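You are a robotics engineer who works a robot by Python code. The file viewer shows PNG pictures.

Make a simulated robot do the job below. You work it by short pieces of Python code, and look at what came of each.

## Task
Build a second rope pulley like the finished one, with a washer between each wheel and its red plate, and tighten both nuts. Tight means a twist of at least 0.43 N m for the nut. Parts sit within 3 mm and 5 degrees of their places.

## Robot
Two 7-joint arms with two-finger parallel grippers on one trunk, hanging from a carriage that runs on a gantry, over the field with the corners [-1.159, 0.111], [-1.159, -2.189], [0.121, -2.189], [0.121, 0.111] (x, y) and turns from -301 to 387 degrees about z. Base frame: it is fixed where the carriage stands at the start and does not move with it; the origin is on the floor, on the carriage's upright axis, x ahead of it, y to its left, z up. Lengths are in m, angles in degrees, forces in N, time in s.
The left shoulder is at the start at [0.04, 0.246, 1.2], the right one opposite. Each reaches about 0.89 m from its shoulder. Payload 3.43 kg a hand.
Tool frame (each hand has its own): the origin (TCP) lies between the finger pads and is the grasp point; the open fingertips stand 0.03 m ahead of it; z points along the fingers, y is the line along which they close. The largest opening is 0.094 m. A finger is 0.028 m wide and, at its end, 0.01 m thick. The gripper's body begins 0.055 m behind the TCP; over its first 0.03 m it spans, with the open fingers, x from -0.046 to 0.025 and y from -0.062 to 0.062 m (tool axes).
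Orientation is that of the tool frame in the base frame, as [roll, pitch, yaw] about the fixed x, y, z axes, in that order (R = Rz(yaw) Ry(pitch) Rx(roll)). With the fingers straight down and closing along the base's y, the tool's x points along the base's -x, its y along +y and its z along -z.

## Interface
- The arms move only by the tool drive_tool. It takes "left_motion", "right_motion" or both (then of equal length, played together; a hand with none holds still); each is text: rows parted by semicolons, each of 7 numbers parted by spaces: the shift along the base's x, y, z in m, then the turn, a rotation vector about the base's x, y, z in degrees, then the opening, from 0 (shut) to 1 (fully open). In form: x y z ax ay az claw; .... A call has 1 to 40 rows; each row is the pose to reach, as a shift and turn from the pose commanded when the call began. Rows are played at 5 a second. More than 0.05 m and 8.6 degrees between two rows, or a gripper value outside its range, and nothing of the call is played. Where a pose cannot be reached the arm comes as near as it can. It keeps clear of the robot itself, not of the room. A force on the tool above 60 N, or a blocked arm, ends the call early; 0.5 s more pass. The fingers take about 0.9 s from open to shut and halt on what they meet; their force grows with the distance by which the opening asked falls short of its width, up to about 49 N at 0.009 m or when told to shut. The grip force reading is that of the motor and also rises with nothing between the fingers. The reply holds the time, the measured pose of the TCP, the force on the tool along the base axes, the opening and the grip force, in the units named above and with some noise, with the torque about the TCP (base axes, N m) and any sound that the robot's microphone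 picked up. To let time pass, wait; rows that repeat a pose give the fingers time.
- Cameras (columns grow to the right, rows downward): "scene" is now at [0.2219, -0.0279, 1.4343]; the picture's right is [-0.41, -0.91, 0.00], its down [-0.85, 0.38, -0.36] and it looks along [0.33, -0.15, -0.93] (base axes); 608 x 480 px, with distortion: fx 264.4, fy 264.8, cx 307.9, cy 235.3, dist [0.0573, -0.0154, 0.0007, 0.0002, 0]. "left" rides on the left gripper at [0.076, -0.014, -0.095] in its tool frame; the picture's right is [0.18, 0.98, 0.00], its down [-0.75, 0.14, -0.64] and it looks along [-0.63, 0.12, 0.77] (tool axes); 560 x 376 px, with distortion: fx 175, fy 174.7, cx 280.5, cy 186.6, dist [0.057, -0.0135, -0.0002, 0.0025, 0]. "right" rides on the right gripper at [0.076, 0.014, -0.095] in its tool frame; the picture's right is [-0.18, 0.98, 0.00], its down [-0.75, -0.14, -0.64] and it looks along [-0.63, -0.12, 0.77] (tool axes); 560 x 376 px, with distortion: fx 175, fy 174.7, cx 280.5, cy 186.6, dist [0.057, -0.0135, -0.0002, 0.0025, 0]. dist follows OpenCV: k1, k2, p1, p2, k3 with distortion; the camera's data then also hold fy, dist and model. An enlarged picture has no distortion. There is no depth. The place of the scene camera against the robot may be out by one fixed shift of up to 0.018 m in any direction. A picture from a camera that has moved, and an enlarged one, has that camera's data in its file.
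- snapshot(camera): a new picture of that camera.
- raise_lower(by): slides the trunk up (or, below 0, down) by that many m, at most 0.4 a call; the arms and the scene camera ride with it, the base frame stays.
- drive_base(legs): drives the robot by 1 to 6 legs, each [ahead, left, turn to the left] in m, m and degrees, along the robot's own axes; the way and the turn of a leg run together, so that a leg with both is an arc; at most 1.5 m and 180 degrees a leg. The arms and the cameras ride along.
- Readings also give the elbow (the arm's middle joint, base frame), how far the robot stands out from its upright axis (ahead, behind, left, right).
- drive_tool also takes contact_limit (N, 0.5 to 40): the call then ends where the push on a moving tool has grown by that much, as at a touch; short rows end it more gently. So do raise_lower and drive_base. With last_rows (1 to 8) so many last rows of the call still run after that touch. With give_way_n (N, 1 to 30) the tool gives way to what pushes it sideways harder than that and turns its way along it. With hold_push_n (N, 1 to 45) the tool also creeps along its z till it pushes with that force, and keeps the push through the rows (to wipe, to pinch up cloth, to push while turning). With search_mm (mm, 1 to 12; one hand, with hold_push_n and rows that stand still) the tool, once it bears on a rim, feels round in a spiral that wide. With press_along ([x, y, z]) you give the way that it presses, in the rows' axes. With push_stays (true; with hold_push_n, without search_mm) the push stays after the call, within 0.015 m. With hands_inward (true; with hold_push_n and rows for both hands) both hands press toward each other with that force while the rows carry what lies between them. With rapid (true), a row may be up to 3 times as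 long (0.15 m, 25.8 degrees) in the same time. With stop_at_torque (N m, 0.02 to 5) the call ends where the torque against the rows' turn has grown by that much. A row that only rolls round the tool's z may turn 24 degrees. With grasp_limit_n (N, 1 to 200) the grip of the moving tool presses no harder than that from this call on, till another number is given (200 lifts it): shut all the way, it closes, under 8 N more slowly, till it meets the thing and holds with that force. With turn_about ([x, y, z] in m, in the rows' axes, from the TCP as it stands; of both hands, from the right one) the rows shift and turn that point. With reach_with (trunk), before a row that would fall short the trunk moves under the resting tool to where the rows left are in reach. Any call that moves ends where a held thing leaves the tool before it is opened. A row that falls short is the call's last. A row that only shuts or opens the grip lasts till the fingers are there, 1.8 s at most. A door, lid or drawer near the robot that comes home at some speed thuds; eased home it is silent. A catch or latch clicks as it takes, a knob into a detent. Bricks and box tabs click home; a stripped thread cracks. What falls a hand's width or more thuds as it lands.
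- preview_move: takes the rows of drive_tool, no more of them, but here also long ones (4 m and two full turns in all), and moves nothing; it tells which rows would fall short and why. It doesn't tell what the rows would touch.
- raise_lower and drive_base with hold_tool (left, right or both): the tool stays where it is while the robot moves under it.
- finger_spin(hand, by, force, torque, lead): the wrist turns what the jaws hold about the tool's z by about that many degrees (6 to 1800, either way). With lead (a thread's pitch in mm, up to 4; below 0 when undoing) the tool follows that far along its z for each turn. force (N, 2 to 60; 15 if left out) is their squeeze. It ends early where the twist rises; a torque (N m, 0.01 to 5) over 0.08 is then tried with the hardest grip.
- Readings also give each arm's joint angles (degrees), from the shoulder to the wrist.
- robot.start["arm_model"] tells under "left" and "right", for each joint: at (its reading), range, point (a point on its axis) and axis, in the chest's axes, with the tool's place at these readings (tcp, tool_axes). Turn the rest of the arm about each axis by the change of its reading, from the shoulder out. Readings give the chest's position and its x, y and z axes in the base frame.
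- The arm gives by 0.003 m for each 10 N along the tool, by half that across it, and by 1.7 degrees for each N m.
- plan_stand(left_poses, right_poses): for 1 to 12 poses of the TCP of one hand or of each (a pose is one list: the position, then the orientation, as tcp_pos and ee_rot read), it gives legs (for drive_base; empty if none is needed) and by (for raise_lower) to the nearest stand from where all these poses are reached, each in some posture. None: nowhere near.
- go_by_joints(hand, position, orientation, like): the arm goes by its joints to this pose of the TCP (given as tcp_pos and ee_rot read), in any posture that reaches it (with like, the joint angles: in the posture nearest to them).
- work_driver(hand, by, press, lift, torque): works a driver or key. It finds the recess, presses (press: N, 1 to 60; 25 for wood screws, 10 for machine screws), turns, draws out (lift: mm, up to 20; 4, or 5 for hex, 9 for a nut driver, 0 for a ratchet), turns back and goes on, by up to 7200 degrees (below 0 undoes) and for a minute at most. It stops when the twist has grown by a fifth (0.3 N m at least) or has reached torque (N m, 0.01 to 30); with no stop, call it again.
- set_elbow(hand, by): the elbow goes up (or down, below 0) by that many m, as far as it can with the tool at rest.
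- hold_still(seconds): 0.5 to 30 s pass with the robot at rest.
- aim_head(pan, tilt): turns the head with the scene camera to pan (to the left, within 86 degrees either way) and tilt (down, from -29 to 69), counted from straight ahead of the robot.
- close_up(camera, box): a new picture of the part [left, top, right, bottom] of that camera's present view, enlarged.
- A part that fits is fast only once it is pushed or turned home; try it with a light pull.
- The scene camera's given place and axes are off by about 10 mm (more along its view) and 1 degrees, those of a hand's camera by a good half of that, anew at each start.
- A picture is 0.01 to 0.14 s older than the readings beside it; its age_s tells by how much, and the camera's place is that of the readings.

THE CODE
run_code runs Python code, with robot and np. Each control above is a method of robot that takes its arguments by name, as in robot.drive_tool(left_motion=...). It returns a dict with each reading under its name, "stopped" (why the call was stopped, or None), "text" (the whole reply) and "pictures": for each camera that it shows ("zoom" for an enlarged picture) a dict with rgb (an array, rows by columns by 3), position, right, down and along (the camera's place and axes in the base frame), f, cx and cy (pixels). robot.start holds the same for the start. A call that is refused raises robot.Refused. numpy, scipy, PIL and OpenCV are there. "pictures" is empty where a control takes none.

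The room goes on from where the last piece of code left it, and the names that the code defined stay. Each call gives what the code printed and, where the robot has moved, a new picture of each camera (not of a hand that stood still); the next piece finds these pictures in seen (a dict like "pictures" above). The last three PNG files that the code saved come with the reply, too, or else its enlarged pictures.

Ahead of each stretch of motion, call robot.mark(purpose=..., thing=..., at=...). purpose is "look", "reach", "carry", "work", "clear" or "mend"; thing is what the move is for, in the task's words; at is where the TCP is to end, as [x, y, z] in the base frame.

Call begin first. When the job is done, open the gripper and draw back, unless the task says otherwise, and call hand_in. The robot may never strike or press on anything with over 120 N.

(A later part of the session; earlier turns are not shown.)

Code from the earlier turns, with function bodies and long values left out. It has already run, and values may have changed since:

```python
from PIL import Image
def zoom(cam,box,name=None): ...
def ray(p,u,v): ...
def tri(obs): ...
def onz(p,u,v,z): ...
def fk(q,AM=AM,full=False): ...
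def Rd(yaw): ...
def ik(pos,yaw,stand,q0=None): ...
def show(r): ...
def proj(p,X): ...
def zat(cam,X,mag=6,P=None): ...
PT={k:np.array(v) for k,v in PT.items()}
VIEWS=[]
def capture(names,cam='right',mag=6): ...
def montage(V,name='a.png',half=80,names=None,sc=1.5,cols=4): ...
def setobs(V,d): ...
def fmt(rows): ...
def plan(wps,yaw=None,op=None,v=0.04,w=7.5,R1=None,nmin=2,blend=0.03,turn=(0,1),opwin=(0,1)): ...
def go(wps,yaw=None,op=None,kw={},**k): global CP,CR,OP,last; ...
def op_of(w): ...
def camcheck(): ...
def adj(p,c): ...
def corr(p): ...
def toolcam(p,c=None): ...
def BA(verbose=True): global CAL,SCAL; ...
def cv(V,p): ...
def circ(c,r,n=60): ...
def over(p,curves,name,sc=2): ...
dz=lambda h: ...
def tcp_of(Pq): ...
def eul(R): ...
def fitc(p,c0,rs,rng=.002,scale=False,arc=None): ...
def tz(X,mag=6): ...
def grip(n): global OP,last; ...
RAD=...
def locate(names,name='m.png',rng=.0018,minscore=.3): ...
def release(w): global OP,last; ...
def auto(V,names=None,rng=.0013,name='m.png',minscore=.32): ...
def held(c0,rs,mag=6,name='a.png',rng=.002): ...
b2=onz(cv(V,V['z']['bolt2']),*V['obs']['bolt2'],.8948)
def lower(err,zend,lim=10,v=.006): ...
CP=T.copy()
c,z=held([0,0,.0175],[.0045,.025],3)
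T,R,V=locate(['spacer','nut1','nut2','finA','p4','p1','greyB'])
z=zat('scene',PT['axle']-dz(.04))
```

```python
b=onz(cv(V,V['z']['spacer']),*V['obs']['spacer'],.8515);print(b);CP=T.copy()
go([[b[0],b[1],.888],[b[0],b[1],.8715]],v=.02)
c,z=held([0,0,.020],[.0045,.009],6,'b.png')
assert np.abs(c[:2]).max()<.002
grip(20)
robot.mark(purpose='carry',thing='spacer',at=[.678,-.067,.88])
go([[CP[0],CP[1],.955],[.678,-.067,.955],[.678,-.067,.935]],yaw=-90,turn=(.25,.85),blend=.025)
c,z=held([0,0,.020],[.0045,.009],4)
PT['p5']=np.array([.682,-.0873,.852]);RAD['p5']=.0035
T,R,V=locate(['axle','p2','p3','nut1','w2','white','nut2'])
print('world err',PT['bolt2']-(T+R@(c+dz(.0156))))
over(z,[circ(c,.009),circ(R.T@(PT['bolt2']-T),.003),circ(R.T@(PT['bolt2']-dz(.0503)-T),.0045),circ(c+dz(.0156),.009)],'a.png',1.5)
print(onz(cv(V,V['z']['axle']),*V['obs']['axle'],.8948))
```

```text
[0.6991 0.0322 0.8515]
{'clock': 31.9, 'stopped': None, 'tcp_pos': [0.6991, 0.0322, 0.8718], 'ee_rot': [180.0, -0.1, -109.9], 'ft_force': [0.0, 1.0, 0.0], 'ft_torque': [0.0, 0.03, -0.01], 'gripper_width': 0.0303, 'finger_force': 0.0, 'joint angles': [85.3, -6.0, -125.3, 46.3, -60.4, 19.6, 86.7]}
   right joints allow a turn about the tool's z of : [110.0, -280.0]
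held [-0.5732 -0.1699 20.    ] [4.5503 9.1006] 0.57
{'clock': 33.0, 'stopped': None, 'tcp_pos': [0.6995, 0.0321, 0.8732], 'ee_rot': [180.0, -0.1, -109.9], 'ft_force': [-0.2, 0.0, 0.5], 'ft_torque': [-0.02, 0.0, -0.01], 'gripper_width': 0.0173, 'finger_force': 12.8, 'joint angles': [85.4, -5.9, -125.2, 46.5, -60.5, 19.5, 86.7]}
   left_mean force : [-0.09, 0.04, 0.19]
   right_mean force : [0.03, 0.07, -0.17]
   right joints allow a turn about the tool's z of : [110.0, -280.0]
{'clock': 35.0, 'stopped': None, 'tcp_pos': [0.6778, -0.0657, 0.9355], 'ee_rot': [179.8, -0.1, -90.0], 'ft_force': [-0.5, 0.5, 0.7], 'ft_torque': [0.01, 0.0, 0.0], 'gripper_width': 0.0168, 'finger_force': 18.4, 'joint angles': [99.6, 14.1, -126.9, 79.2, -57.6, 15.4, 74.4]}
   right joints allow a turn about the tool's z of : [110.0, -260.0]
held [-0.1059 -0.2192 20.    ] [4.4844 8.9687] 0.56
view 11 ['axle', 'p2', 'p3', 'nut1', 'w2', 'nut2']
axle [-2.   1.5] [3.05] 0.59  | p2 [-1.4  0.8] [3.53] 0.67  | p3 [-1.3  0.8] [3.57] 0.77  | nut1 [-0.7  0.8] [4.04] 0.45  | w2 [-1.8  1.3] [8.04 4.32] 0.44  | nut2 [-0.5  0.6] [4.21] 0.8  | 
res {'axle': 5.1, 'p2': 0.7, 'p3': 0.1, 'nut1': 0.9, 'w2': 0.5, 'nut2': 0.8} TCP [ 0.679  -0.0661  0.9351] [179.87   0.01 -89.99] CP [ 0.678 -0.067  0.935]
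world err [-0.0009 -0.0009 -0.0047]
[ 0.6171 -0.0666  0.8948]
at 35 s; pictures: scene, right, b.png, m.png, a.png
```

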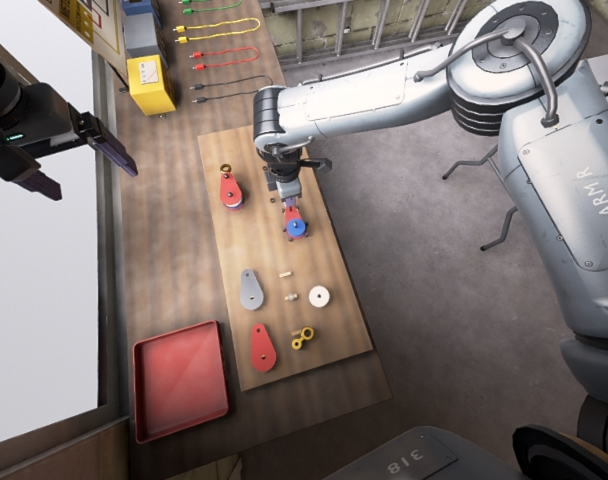

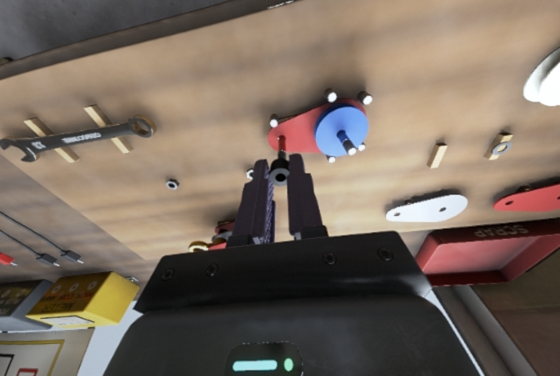

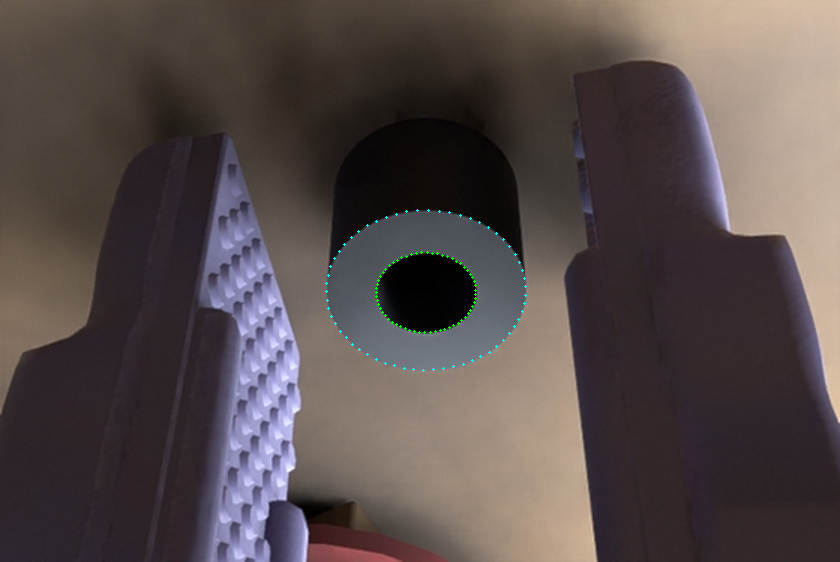

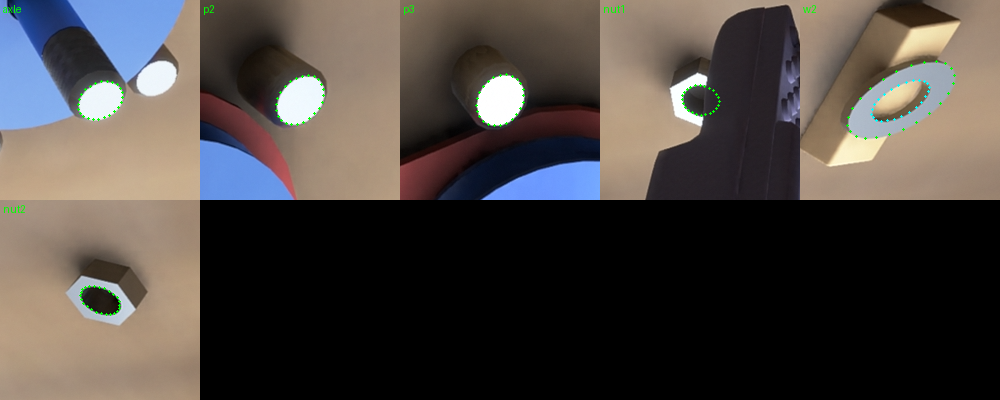

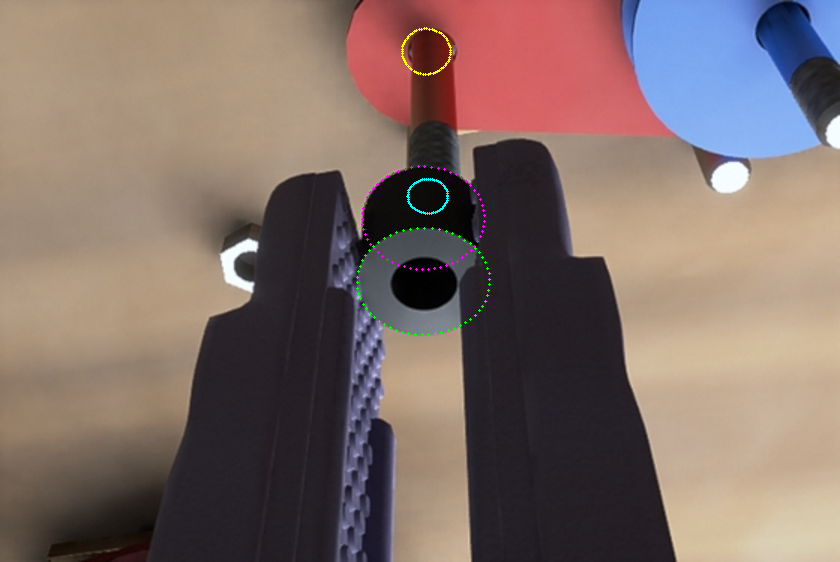

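```python
PT['axle']=np.array([.6171,-.0667,.8948]);PT['bolt2']=np.array([.6772,-.0668,.8948])
CP=T.copy();e=PT['bolt2']-(T+R@(c+dz(.0156)));print(e)
lower(e*.9,.8805)
c,z=held([0,0,.020],[.0045,.009],3)
```

```text
[-0.0019 -0.0009 -0.0047]
{'clock': 38.1, 'stopped': None, 'tcp_pos': [0.6764, -0.0688, 0.8817], 'ee_rot': [179.8, 0.0, -90.0], 'ft_force': [0.1, 1.6, 1.6], 'ft_torque': [0.04, 0.0, 0.01], 'gripper_width': 0.0168, 'finger_force': 19.0, 'joint angles': [91.8, 13.9, -125.0, 74.3, -56.8, 10.6, 70.8]}
   right joints allow a turn about the tool's z of : [120.0, -250.0]
held [-0.01   -0.2739 20.    ] [4.4925 8.9851] 0.31
at 38 s; pictures: scene, right, a.png
```

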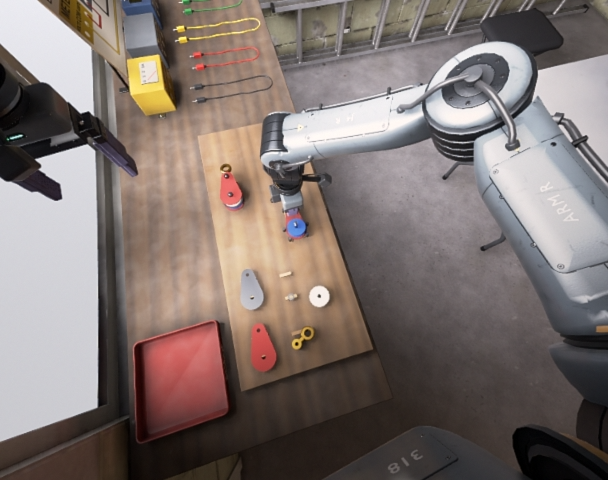

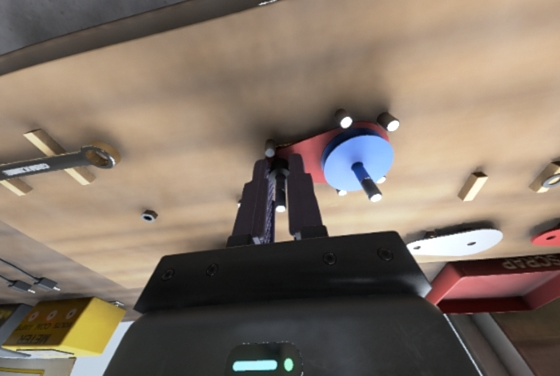

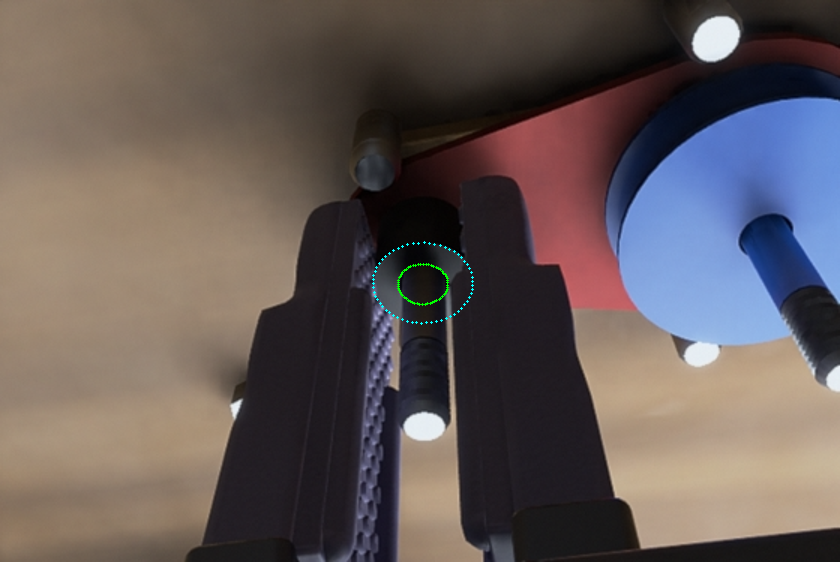

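```python
robot.mark(purpose='clear',thing='spacer',at=[.677,-.067,.94])
release(.028)
robot.mark(purpose='reach',thing='grey plate',at=[.469,.088,.8715])
go([[CP[0],CP[1],.96],[.469,.088,.95],[.469,.088,.90]],yaw=0,op=op_of(.074),opwin=(.25,.8),turn=(.15,.95),blend=.025,w=8.4)
T,R,V=locate(['greyA','greyB','redA','redB','w2','white','hub'])
z=zat('scene',PT['axle']-dz(.04));Image.fromarray(z['rgb']).save('a.png')
```

```text
{'clock': 38.9, 'stopped': None, 'tcp_pos': [0.6764, -0.0691, 0.8814], 'ee_rot': [179.8, 0.0, -90.0], 'ft_force': [-1.2, 0.2, 0.3], 'ft_torque': [0.02, 0.02, 0.0], 'gripper_width': 0.0279, 'finger_force': 0.1, 'joint angles': [91.8, 13.9, -125.0, 74.2, -56.8, 10.6, 70.8]}
   left_mean force : [-0.13, 0.23, -0.05]
   right_mean force : [0.02, 0.55, 0.32]
   right joints allow a turn about the tool's z of : [120.0, -250.0]
{'clock': 43.3, 'stopped': None, 'tcp_pos': [0.4666, 0.0866, 0.9], 'ee_rot': [-179.8, 0.0, -0.1], 'ft_force': [0.2, 0.0, -0.2], 'ft_torque': [0.0, -0.02, 0.0], 'gripper_width': 0.074, 'finger_force': 0.0, 'joint angles': [100.3, -8.9, -126.5, 98.0, -50.8, 5.0, 23.3]}
   right joints allow a turn about the tool's z of : [160.0, -210.0]
view 12 ['greyA', 'greyB', 'redA', 'redB', 'w2', 'white', 'hub']
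greyA [-0.7  0.4] [4.52] 0.46  | greyB [-0.6  0.2] [4.55] 0.61  | redA [ 2.9 -0.2] [0.] 0.6 DROP | redB [-1.3  0. ] [4.47] 0.56  | w2 [-0.7 -0.2] [8.03 4.32] 0.4  | white [-0.5 -0.1] [4.53] 0.53  | hub [5.4 0.1] [3.58 8.75] 0.19 DROP | 
res {'greyA': 1.5, 'greyB': 0.5, 'redB': 1.2, 'w2': 0.6, 'white': 0.7} TCP [0.4681 0.0876 0.9003] [-179.77   -0.11   -0.17] CP [0.469 0.088 0.9  ]
at 43 s; pictures: scene, right, m.png, a.png
```

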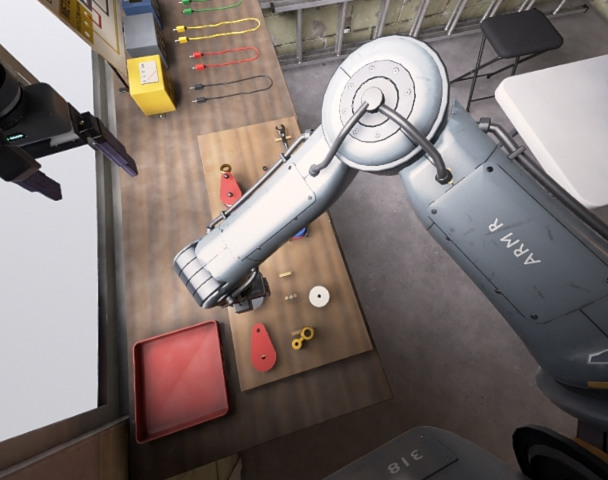

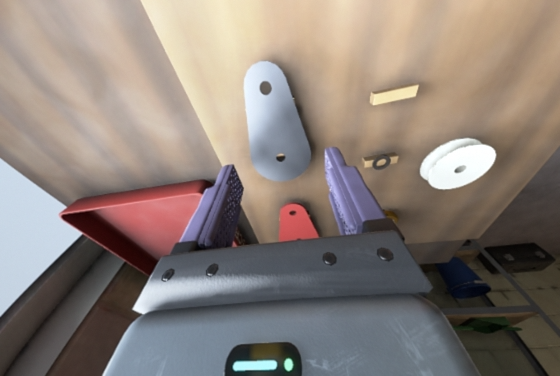

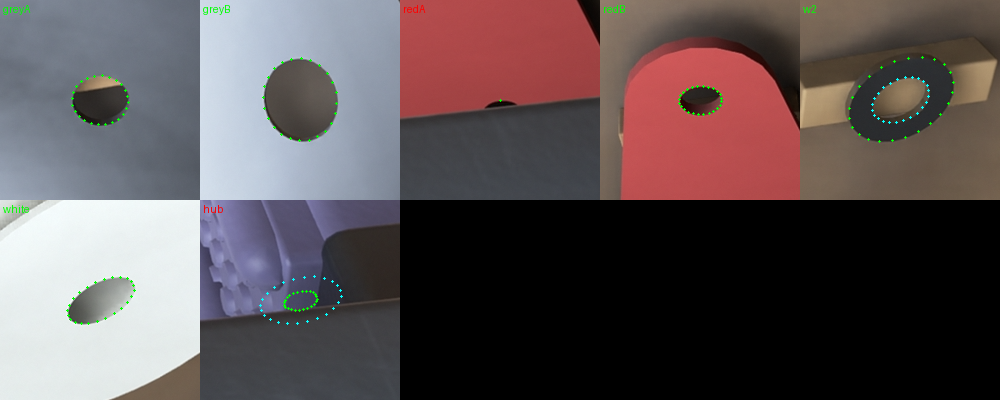

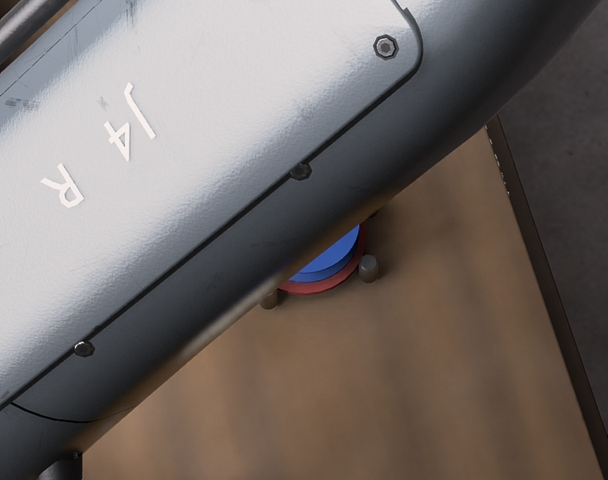

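```python
for i,ns in {8:['axle','p2'],9:['bolt2'],10:['finA'],11:['axle']}.items():
    for n in ns: VIEWS[i]['obs'].pop(n,None)
BA()
T,R=tcp_of(cv(V,V['P']));print(T,eul(R));CP=T.copy()
A_,B_=PT['greyA'],PT['greyB'];ya=np.degrees(np.arctan2(*(B_-A_)[1::-1]));print(ya)
go([[A_[0]+.003,A_[1],.888],[A_[0]+.003,A_[1],.8705]],v=.02,yaw=ya)
h=.8705-.846
c,z=held([-.003,0,h],[.0045],6);cb,zb=held([.057,0,h],[.0045],6)
z=tz([.022,0,h],1.9);over(z,[circ(c,.03),circ(cb,.015),circ(c,.0045),circ(cb,.0045)],'a.png',2)
```

```text
right [-0.1 -0.   0.4] [-0.03 -0.09 -0.05] {}
scene [-0. -0.  0.] [-0.01  0.01 -0.01] {}
right [-0.1 -0.6 -0.3] [ 0.07  0.02 -0.04] {}
right [-0.  -0.3 -0.1] [ 0.02 -0.06  0.04] {}
right [-0.8  1.  -0.4] [-0.07 -0.1  -0.04] {}
right [ 0.3  0.2 -0.2] [-0.    0.07  0.01] {}
right [ 0.8 -0.2  0.1] [-0.01  0.06 -0.02] {}
right [ 0.3 -0.6  0.1] [0.07 0.03 0.02] {}
right [0.3 1.  0.6] [-0.07  0.07  0.05] {}
right [-0.4  0.9 -0. ] [-0.06 -0.01  0.01] {}
right [-0.5 -0.5  0.1] [ 0.03 -0.   -0.08] {}
right [ 0.2 -0.2 -0.2] [0.03 0.02 0.07] {}
fing [[0.1, -0.5], [-0.2, -0.0], [0.4, 0.1], [0.4, -0.3], [-0.3, 0.1], [-0.5, 0.4]] 0.013360745076076895 0.0006877066622232761
CAL [ 0.2604 -6.7906 -4.6115] [ 0.1159 -0.081   0.2299] S [-4.1887 -6.5271  7.4725] [-1.0127  0.4863 -0.9309]
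axle [ 0.6163 -0.0672  0.8953]
bolt2 [ 0.6765 -0.0672  0.8952]
spacer [0.6985 0.0318 0.852 ]
w1 [ 0.5012 -0.0072  0.8461]
w2 [ 0.4412 -0.0073  0.8464]
white [ 0.4232 -0.0763  0.8509]
blue [ 0.3411 -0.0973  0.8513]
greyA [0.4663 0.0878 0.8467]
greyB [0.5263 0.0878 0.8464]
redA [0.3261 0.0878 0.8476]
redB [0.3861 0.0879 0.8474]
hub [0.3322 0.0068 0.8525]
nut1 [ 0.7245 -0.0243  0.8428]
nut2 [ 0.8364 -0.0272  0.8429]
p1 [ 0.5922 -0.043   0.8525]
p2 [ 0.5921 -0.0915  0.8528]
p3 [ 0.6238 -0.1007  0.8527]
p4 [ 0.6237 -0.0339  0.8527]
finA [0.7466 0.0826 0.8945]
finB [0.8061 0.0822 0.8947]
[0.4679 0.0874 0.9006] [-179.79   -0.1    -0.17]
0.03867462674888232
{'clock': 44.3, 'stopped': None, 'tcp_pos': [0.4696, 0.0877, 0.8708], 'ee_rot': [-179.8, 0.0, -0.1], 'ft_force': [-0.6, -1.2, -0.4], 'ft_torque': [0.0, 0.0, -0.01], 'gripper_width': 0.074, 'finger_force': 0.1, 'joint angles': [93.7, -8.8, -126.9, 93.3, -52.2, 1.4, 19.4]}
   right joints allow a turn about the tool's z of : [160.0, -200.0]
held [-4.2542 -0.0452 24.5   ] [4.5339] 0.46
held [56.2196 -0.1989 24.5   ] [4.5584] 0.62
at 44 s; pictures: scene, right, a.png
```

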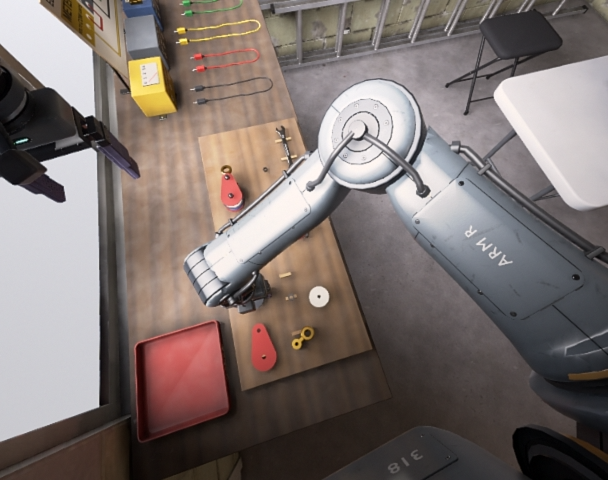

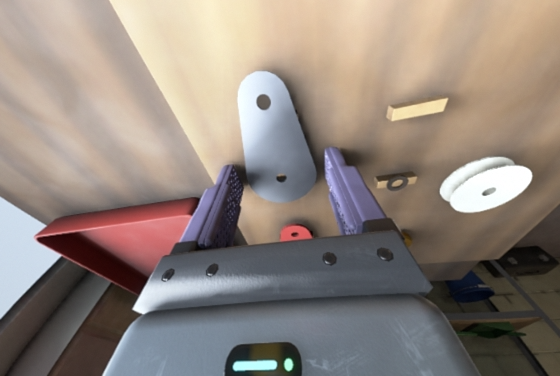

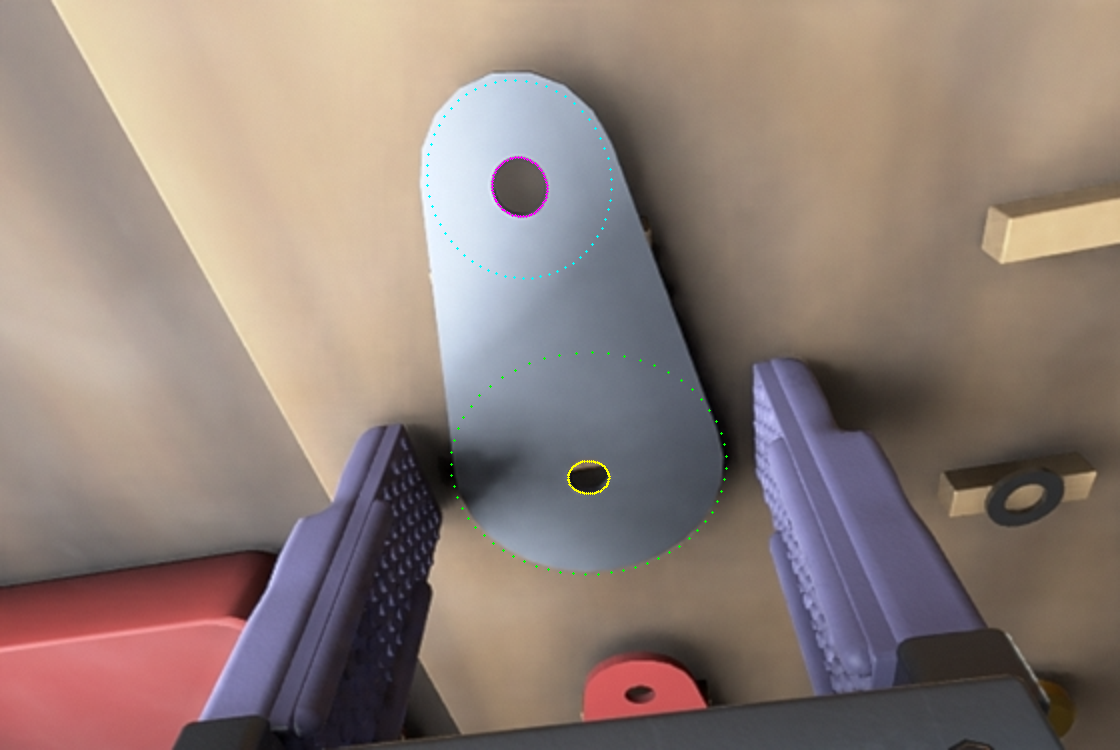

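```python
grip(45)
robot.mark(purpose='carry',thing='grey plate',at=[.62,-.067,.887])
def plate(h,xa=-.004,name='a.png'):
    ca,za=held([xa,0,h],[.0045],6,None,.003);cb,zb=held([xa+.06,0,h],[.0045],6,None,.003)
    z=tz([.022,0,h],1.9);over(z,[circ(ca,.0295),circ(cb,.016),circ(ca,.0045),circ(cb,.0045)],name,2)
    print('sep',np.linalg.norm(ca-cb));return ca,cb,z
go([[CP[0],CP[1],.90]])
ca,cb,z=plate(.024,name='b.png')
assert abs(np.linalg.norm(ca-cb)-.06)<.001
go([[CP[0]+.02,CP[1]-.02,.945],[.6203,-.0672,.95],[.6203,-.0672,.930]])
ca,cb,z=plate(.024)
```

```text
{'clock': 45.7, 'stopped': None, 'tcp_pos': [0.4695, 0.0877, 0.8708], 'ee_rot': [-179.8, 0.0, -0.1], 'ft_force': [-0.1, -0.3, -0.3], 'ft_torque': [-0.01, -0.04, 0.01], 'gripper_width': 0.0563, 'finger_force': 49.1, 'joint angles': [93.7, -8.8, -127.0, 93.3, -52.2, 1.4, 19.5]}
   left_mean force : [-0.17, 0.06, 0.05]
   right_mean force : [-0.1, 0.06, 0.0]
   right joints allow a turn about the tool's z of : [170.0, -200.0]
{'clock': 46.6, 'stopped': None, 'tcp_pos': [0.4681, 0.0875, 0.8998], 'ee_rot': [-179.8, 0.0, -0.1], 'ft_force': [0.0, 0.3, -0.1], 'ft_torque': [0.02, 0.02, -0.04], 'gripper_width': 0.0563, 'finger_force': 48.8, 'joint angles': [96.9, -7.3, -124.2, 96.6, -54.3, 2.8, 20.8]}
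   right joints allow a turn about the tool's z of : [160.0, -210.0]
held [-3.7665 -0.2064 24.    ] [4.5542] 0.36
held [56.4546 -0.1799 24.    ] [4.5541] 0.51
sep 0.06022107998426438
{'clock': 48.7, 'stopped': None, 'tcp_pos': [0.619, -0.0685, 0.9298], 'ee_rot': [-179.8, 0.0, -0.1], 'ft_force': [-1.0, -0.6, -0.4], 'ft_torque': [-0.01, 0.0, -0.01], 'gripper_width': 0.0563, 'finger_force': 49.2, 'joint angles': [100.5, 17.9, -126.9, 93.5, -55.7, 7.9, -7.2]}
   right joints allow a turn about the tool's z of : [190.0, -170.0]
held [-3.7624 -0.1971 24.    ] [4.5606] 0.44
held [56.4678 -0.1695 24.    ] [4.5459] 0.61
sep 0.060230111981775
at 49 s; pictures: scene, right, b.png, a.png
```

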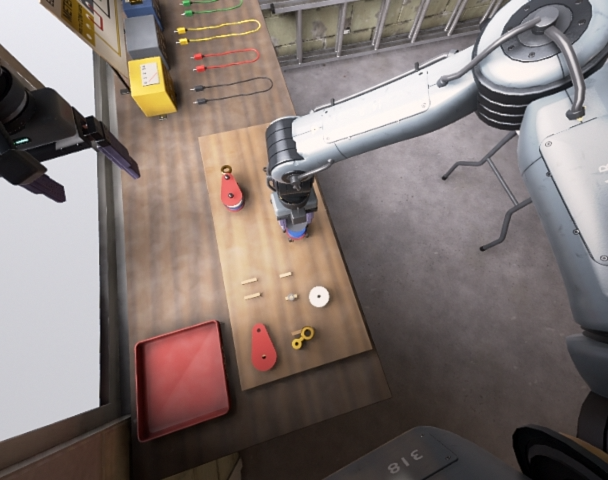

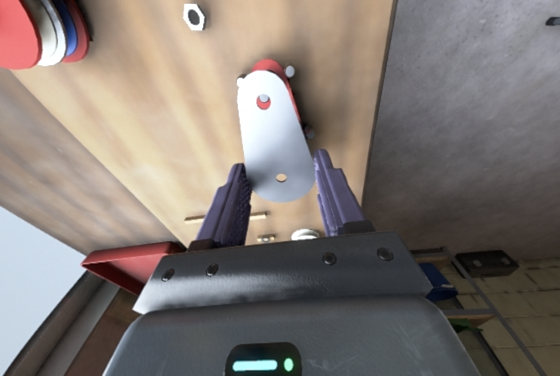

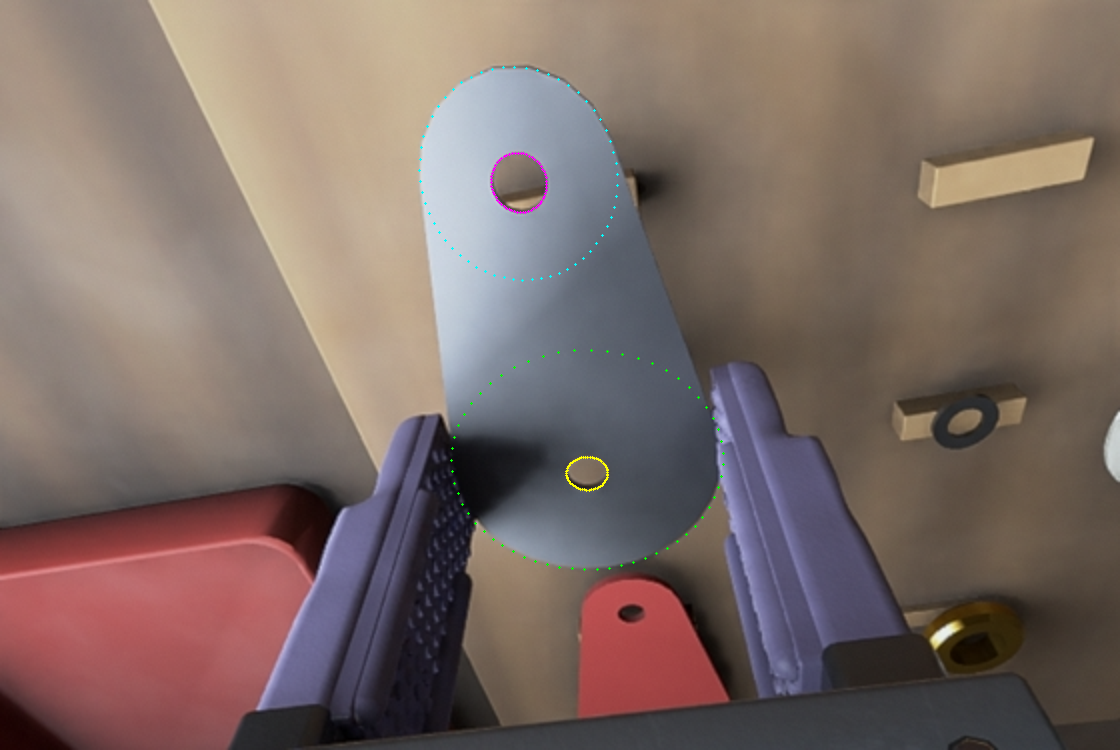

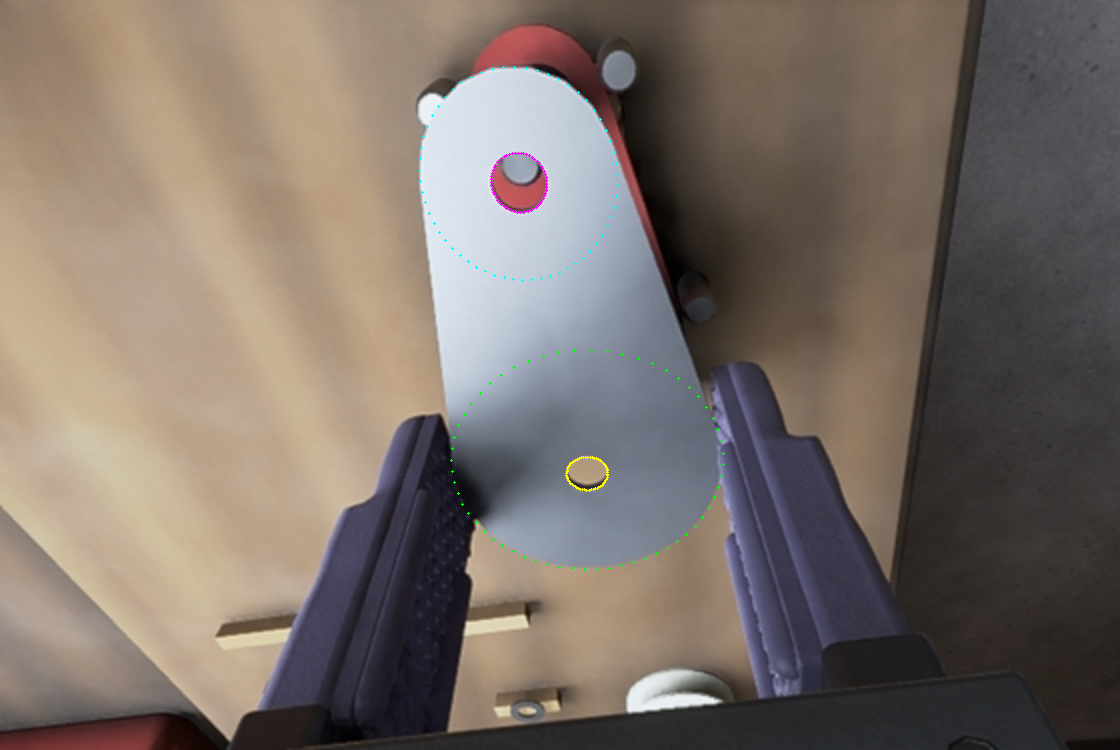

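```python
T,R,V=locate(['nut1','p3','w2'])
b2,zb=held([.058,0,T[2]-.8952],[.003],6,'a.png')
print('bolt2 world',T+R@b2,'holeB',T+R@cb,'holeA',T+R@ca,'axle',PT['axle'])
```

```text
view 13 ['p3', 'w2']
p3 [-0.3  0. ] [3.47] 0.26 DROP | w2 [ 0.6 -0.1] [7.9  4.25] 0.37  | 
res {'w2': 0.1} TCP [ 0.6185 -0.0687  0.9297] [-179.76   -0.03   -0.13] CP [ 0.6203 -0.0672  0.93  ]
held [56.8039 -0.6454 34.5079] [2.9439] 0.35
bolt2 world [ 0.6753 -0.0681  0.8952] holeB [ 0.6749 -0.0686  0.9057] holeA [ 0.6147 -0.0684  0.9057] axle [ 0.6163 -0.0672  0.8953]
at 49 s; pictures: m.png, a.png
```

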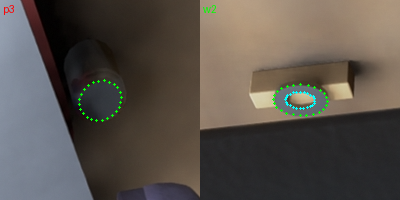

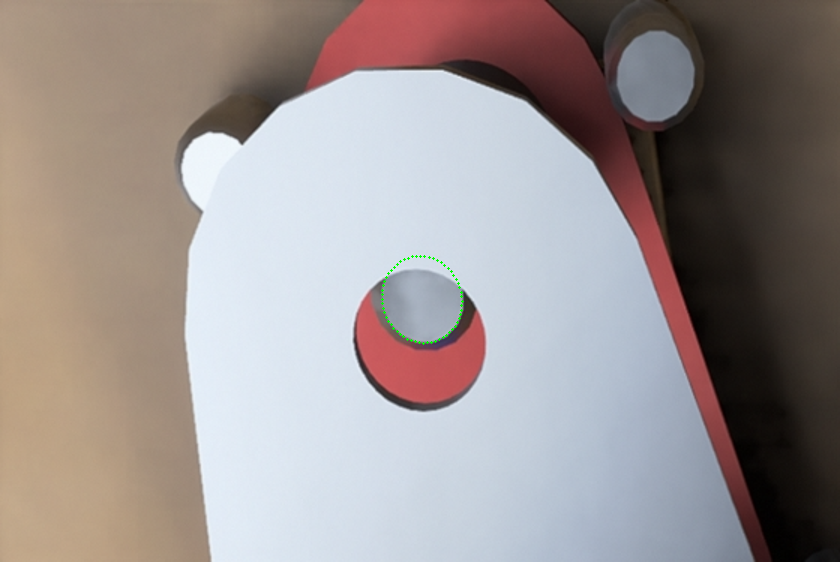

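```python
CP=T.copy()
lower([.0005,.0007],.8872,lim=7)
ca,cb,z=plate(.024)
```

```text
{'clock': 51.0, 'stopped': None, 'tcp_pos': [0.6204, -0.0681, 0.8875], 'ee_rot': [-179.8, 0.0, -0.1], 'ft_force': [0.5, -0.3, -0.7], 'ft_torque': [-0.01, 0.0, 0.0], 'gripper_width': 0.0563, 'finger_force': 49.0, 'joint angles': [95.6, 16.3, -128.3, 89.3, -53.0, 5.7, -8.9]}
   right joints allow a turn about the tool's z of : [190.0, -170.0]
held [-3.8179 -0.2557 24.    ] [4.5366] 0.42
held [56.4355 -0.2176 24.    ] [4.5379] 0.54
sep 0.060253413951664885
at 51 s; pictures: scene, right, a.png
```

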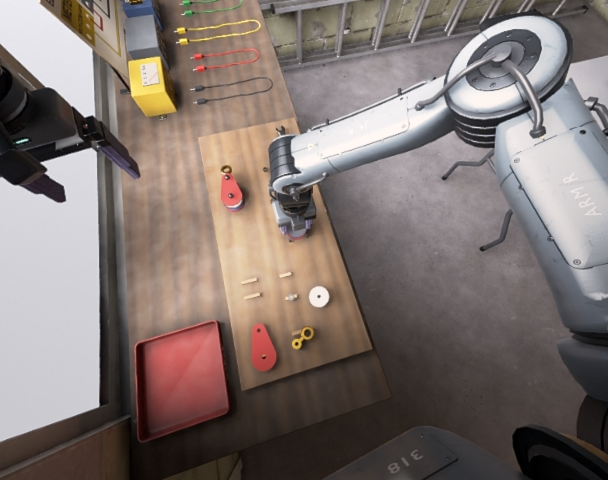

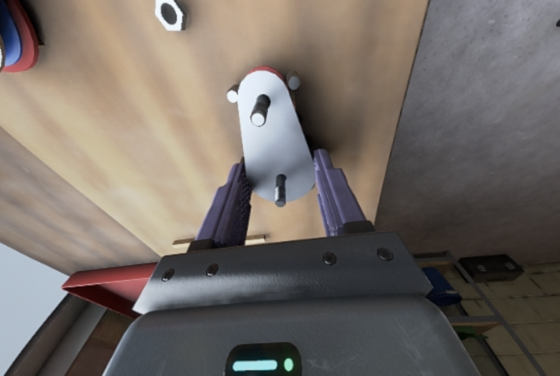

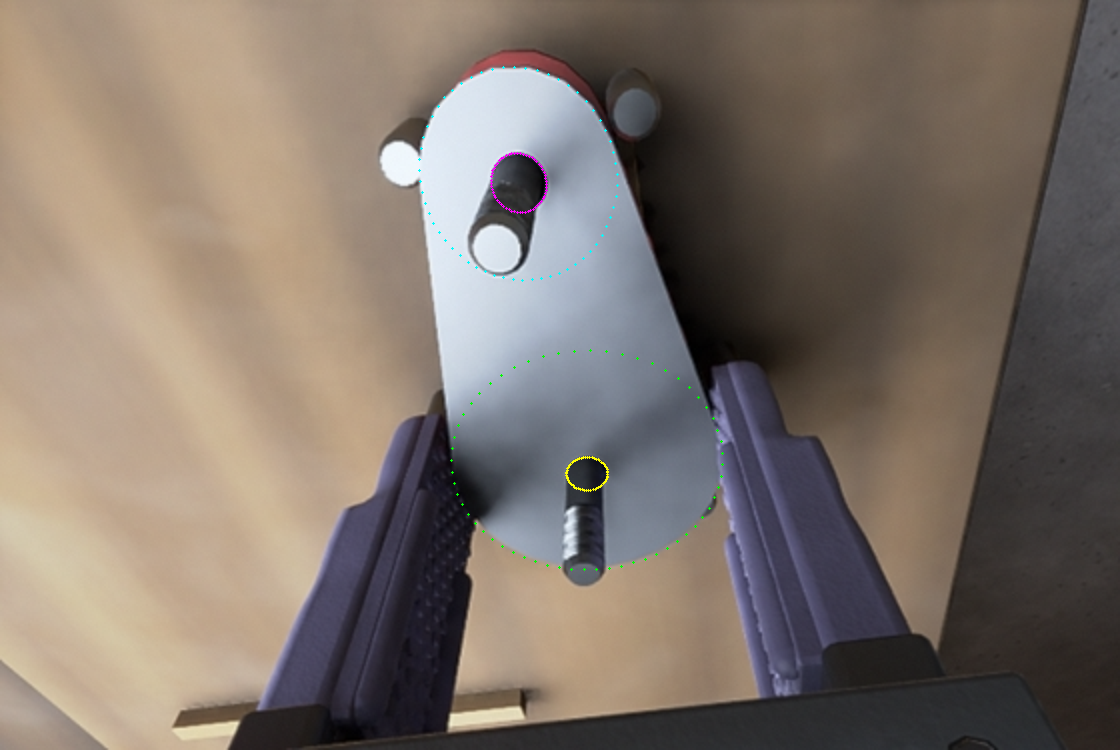

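```python
robot.mark(purpose='clear',thing='grey plate',at=[.62,-.067,.94])
release(.068)
V=capture(['axle','bolt2']);auto(V,rng=.002,name='b.png')
for n in V['obs']: print(n,onz(cv(V,V['z'][n]),*V['obs'][n],.8952))
VIEWS.pop()
robot.mark(purpose='reach',thing='white wheel',at=[.4232,-.0763,.868])
go([[CP[0],CP[1],.955],[.4232,-.0763,.94],[.4232,-.0763,.895]],op=op_of(.064),yaw=-15,opwin=(.4,.5),turn=(.25,.85),blend=.025)
c,z=held([0,0,.895-.8509],[.0045,.025],4)
```

```text
{'clock': 51.8, 'stopped': None, 'tcp_pos': [0.6205, -0.068, 0.8876], 'ee_rot': [-179.8, 0.0, -0.1], 'ft_force': [0.5, 0.1, 0.1], 'ft_torque': [0.0, -0.01, 0.0], 'gripper_width': 0.0673, 'finger_force': 0.0, 'joint angles': [95.6, 16.3, -128.3, 89.3, -53.0, 5.7, -8.9]}
   left_mean force : [0.01, 0.04, 0.28]
   right_mean force : [-0.15, 0.37, 0.03]
   right joints allow a turn about the tool's z of : [190.0, -170.0]
view 14 ['axle', 'bolt2']
axle [-0.7 -0.4] [3.02] 0.41  | bolt2 [-0.4 -0.8] [3.04] 0.69  | 
axle [ 0.6156 -0.0676  0.8952]
bolt2 [ 0.6761 -0.0679  0.8952]
{'clock': 54.3, 'stopped': None, 'tcp_pos': [0.4246, -0.0767, 0.8969], 'ee_rot': [-179.9, 0.1, -14.9], 'ft_force': [0.1, 0.3, 0.2], 'ft_torque': [0.0, 0.03, -0.02], 'gripper_width': 0.0634, 'finger_force': 0.1, 'joint angles': [93.5, 19.2, -125.3, 124.2, -58.8, -15.5, 32.3]}
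   right joints allow a turn about the tool's z of : [140.0, -210.0]
held [-1.1524  0.5835 44.1   ] [ 4.4382 24.6565] 0.69
at 54 s; pictures: scene, right, b.png, a.png
```

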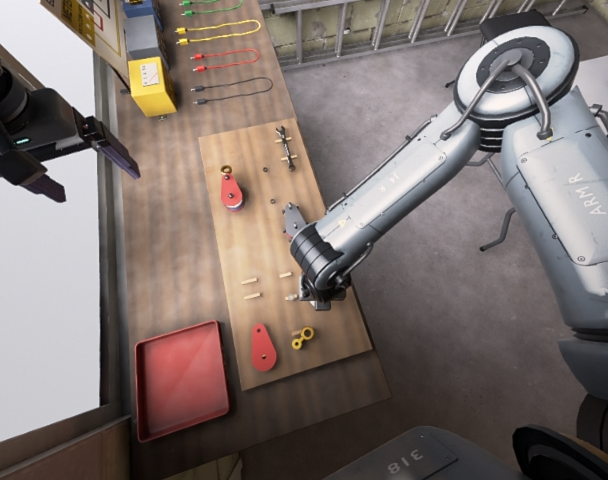

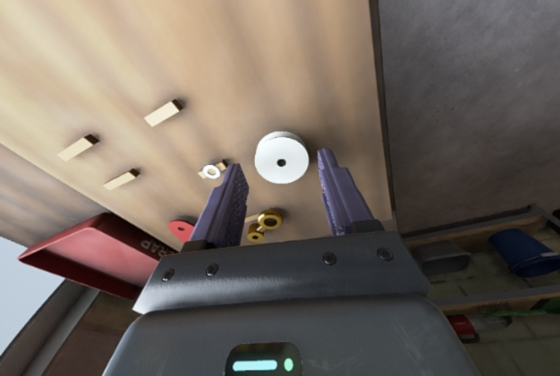

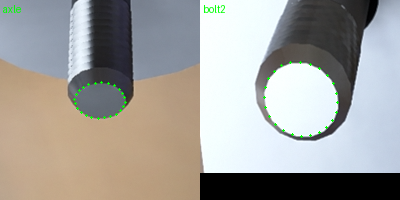

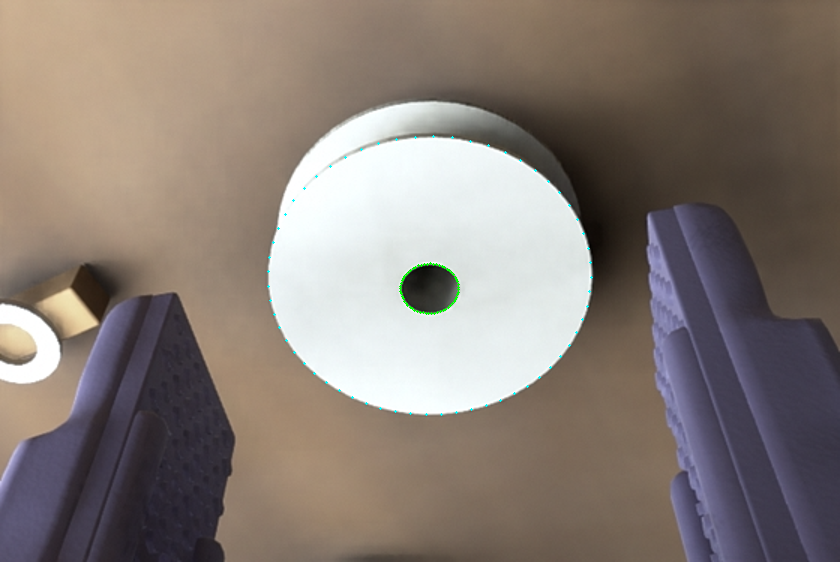

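```python
CP=CP+[.0016,-.0002,.0014]
go([[.4232,-.0763,.886],[.4232,-.0763,.8686]],v=.02)
c,z=held([0,0,.0177],[.0045,.025],4,'b.png')
assert np.abs(c[:2]).max()<.002
grip(20)
robot.mark(purpose='carry',thing='white wheel',at=[.616,-.0675,.895])
go([[CP[0],CP[1],.93],[.616,-.0675,.957],[.616,-.0675,.932]],yaw=-70,turn=(.12,.92),w=8.4)
c,z=held([0,0,.0177],[.0045,.025],4)
PT['axle']=np.array([.6157,-.0675,.8952]);PT['bolt2']=np.array([.676,-.0679,.8952])
T,R,V=locate(['bolt2','p2','p3','nut1','w2','nut2','hub'])
print('world err',PT['axle']-(T+R@(c+dz(.014))))
over(z,[circ(c,.025),circ(R.T@(PT['axle']-T),.003),circ(R.T@(PT['axle']-dz(.0325)-T),.0295),circ(c+dz(.014),.025)],'a.png',1.5)
```

```text
{'clock': 55.1, 'stopped': None, 'tcp_pos': [0.4246, -0.0752, 0.8691], 'ee_rot': [-179.9, 0.1, -14.9], 'ft_force': [0.5, -0.3, -0.6], 'ft_torque': [0.02, 0.0, -0.01], 'gripper_width': 0.0634, 'finger_force': 0.0, 'joint angles': [90.8, 17.8, -127.8, 121.1, -56.1, -17.7, 30.3]}
   right joints allow a turn about the tool's z of : [150.0, -210.0]
held [-0.5524  0.3671 17.7   ] [ 4.4756 24.8643] 0.63
{'clock': 56.4, 'stopped': None, 'tcp_pos': [0.4247, -0.0753, 0.869], 'ee_rot': [-179.9, 0.0, -14.9], 'ft_force': [0.0, 0.0, 0.2], 'ft_torque': [-0.03, -0.02, -0.01], 'gripper_width': 0.0493, 'finger_force': 18.6, 'joint angles': [90.8, 17.8, -127.8, 121.1, -56.1, -17.8, 30.3]}
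   left_mean force : [0.03, 0.2, -0.06]
   right_mean force : [-0.08, 0.34, -0.07]
   right joints allow a turn about the tool's z of : [150.0, -210.0]
{'clock': 59.2, 'stopped': None, 'tcp_pos': [0.6145, -0.0666, 0.9312], 'ee_rot': [-179.8, -0.1, -69.9], 'ft_force': [0.2, 0.3, -0.1], 'ft_torque': [0.03, -0.02, 0.01], 'gripper_width': 0.049, 'finger_force': 18.3, 'joint angles': [95.5, 20.6, -118.7, 92.9, -63.1, 3.6, 59.6]}
   right joints allow a turn about the tool's z of : [120.0, -240.0]
held [-0.7282 -0.0303 17.7   ] [ 4.4709 24.8386] 0.71
view 14 ['bolt2', 'p2', 'p3', 'nut1', 'w2', 'nut2', 'hub']
bolt2 [1.8 1.9] [3.06] 0.69  | p2 [0.6 0.8] [3.54] 0.72  | p3 [0.7 0.8] [3.54] 0.69  | nut1 [1.  1.4] [4.22] 0.81  | w2 [-0.1  0.8] [8.04 4.32] 0.47  | nut2 [1.5 1.5] [4.26] 0.73  | hub [-0.6  0.6] [ 4.49 10.98] 0.5  | 
res {'bolt2': 6.7, 'p2': 0.6, 'p3': 0.6, 'nut1': 0.7, 'w2': 0.4, 'nut2': 0.6, 'hub': 0.4} TCP [ 0.6158 -0.0671  0.9311] [-179.8    -0.01  -69.88] CP [ 0.616  -0.0675  0.932 ]
world err [ 0.     -0.0011 -0.0042]
at 59 s; pictures: scene, right, b.png, m.png, a.png
```

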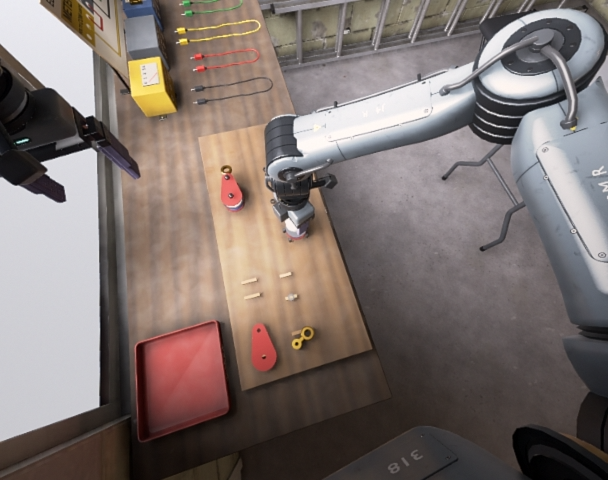

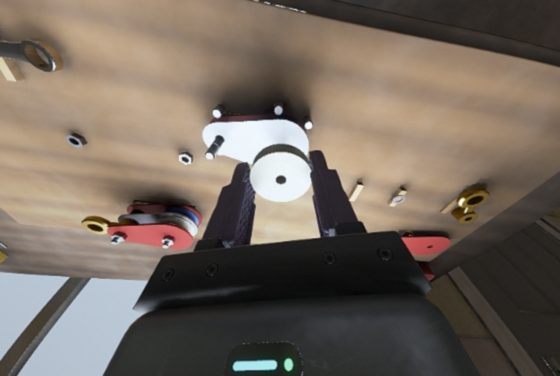

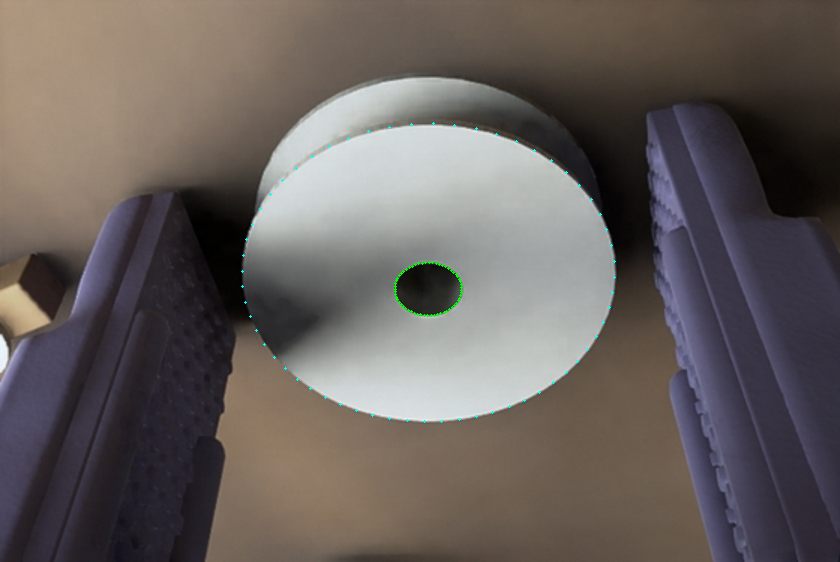

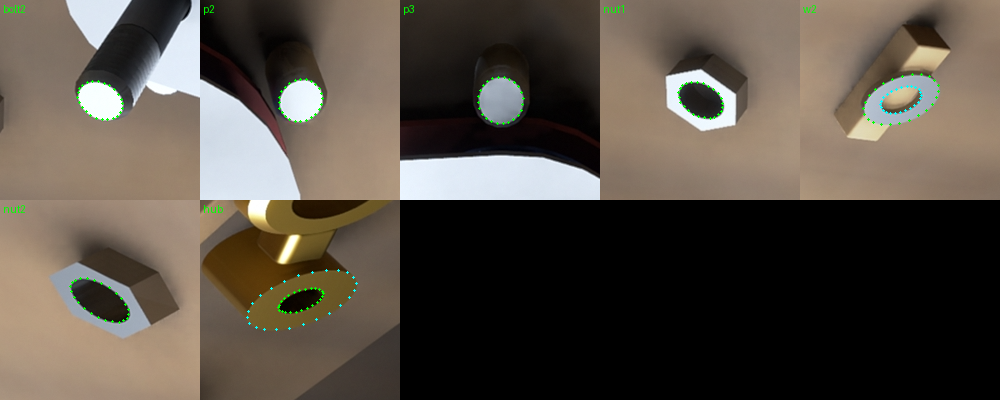

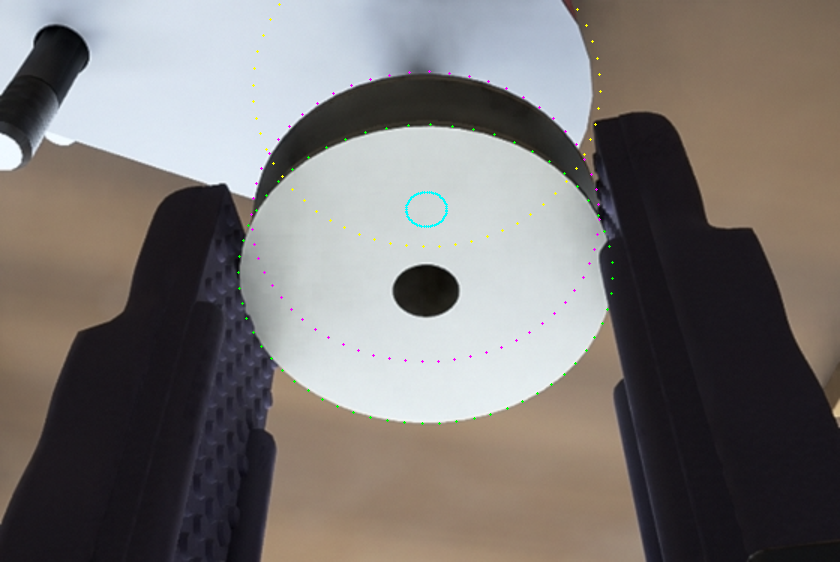

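```python
b2=onz(cv(V,V['z']['bolt2']),*V['obs'].pop('bolt2'),.8952);print(b2)
PT['bolt2']=b2;PT['axle']=b2+[-.0603,.0002,0]
ct=z['position']+(c-z['position'])*25/24.86;print(ct)
e=PT['axle']-(T+R@(ct+dz(.014)));print(e)
CP=T.copy()
lower(e*.9,.8627+ct[2]+.014+.0002)
c,z=held([0,0,.0177],[.0045,.025],3)
```

```text
[ 0.6768 -0.0673  0.8952]
[-0.0012 -0.0001  0.0183]
[ 0.0009 -0.0012 -0.0036]
{'clock': 61.4, 'stopped': None, 'tcp_pos': [0.6174, -0.068, 0.896], 'ee_rot': [-179.9, -0.1, -69.8], 'ft_force': [-0.2, 0.0, -0.1], 'ft_torque': [-0.01, 0.0, 0.04], 'gripper_width': 0.049, 'finger_force': 18.8, 'joint angles': [91.6, 19.6, -120.0, 89.4, -60.5, 1.5, 57.5]}
   right joints allow a turn about the tool's z of : [120.0, -240.0]
held [-0.6561 -0.081  17.7   ] [ 4.4786 24.8811] 0.55
at 61 s; pictures: scene, right, a.png
```

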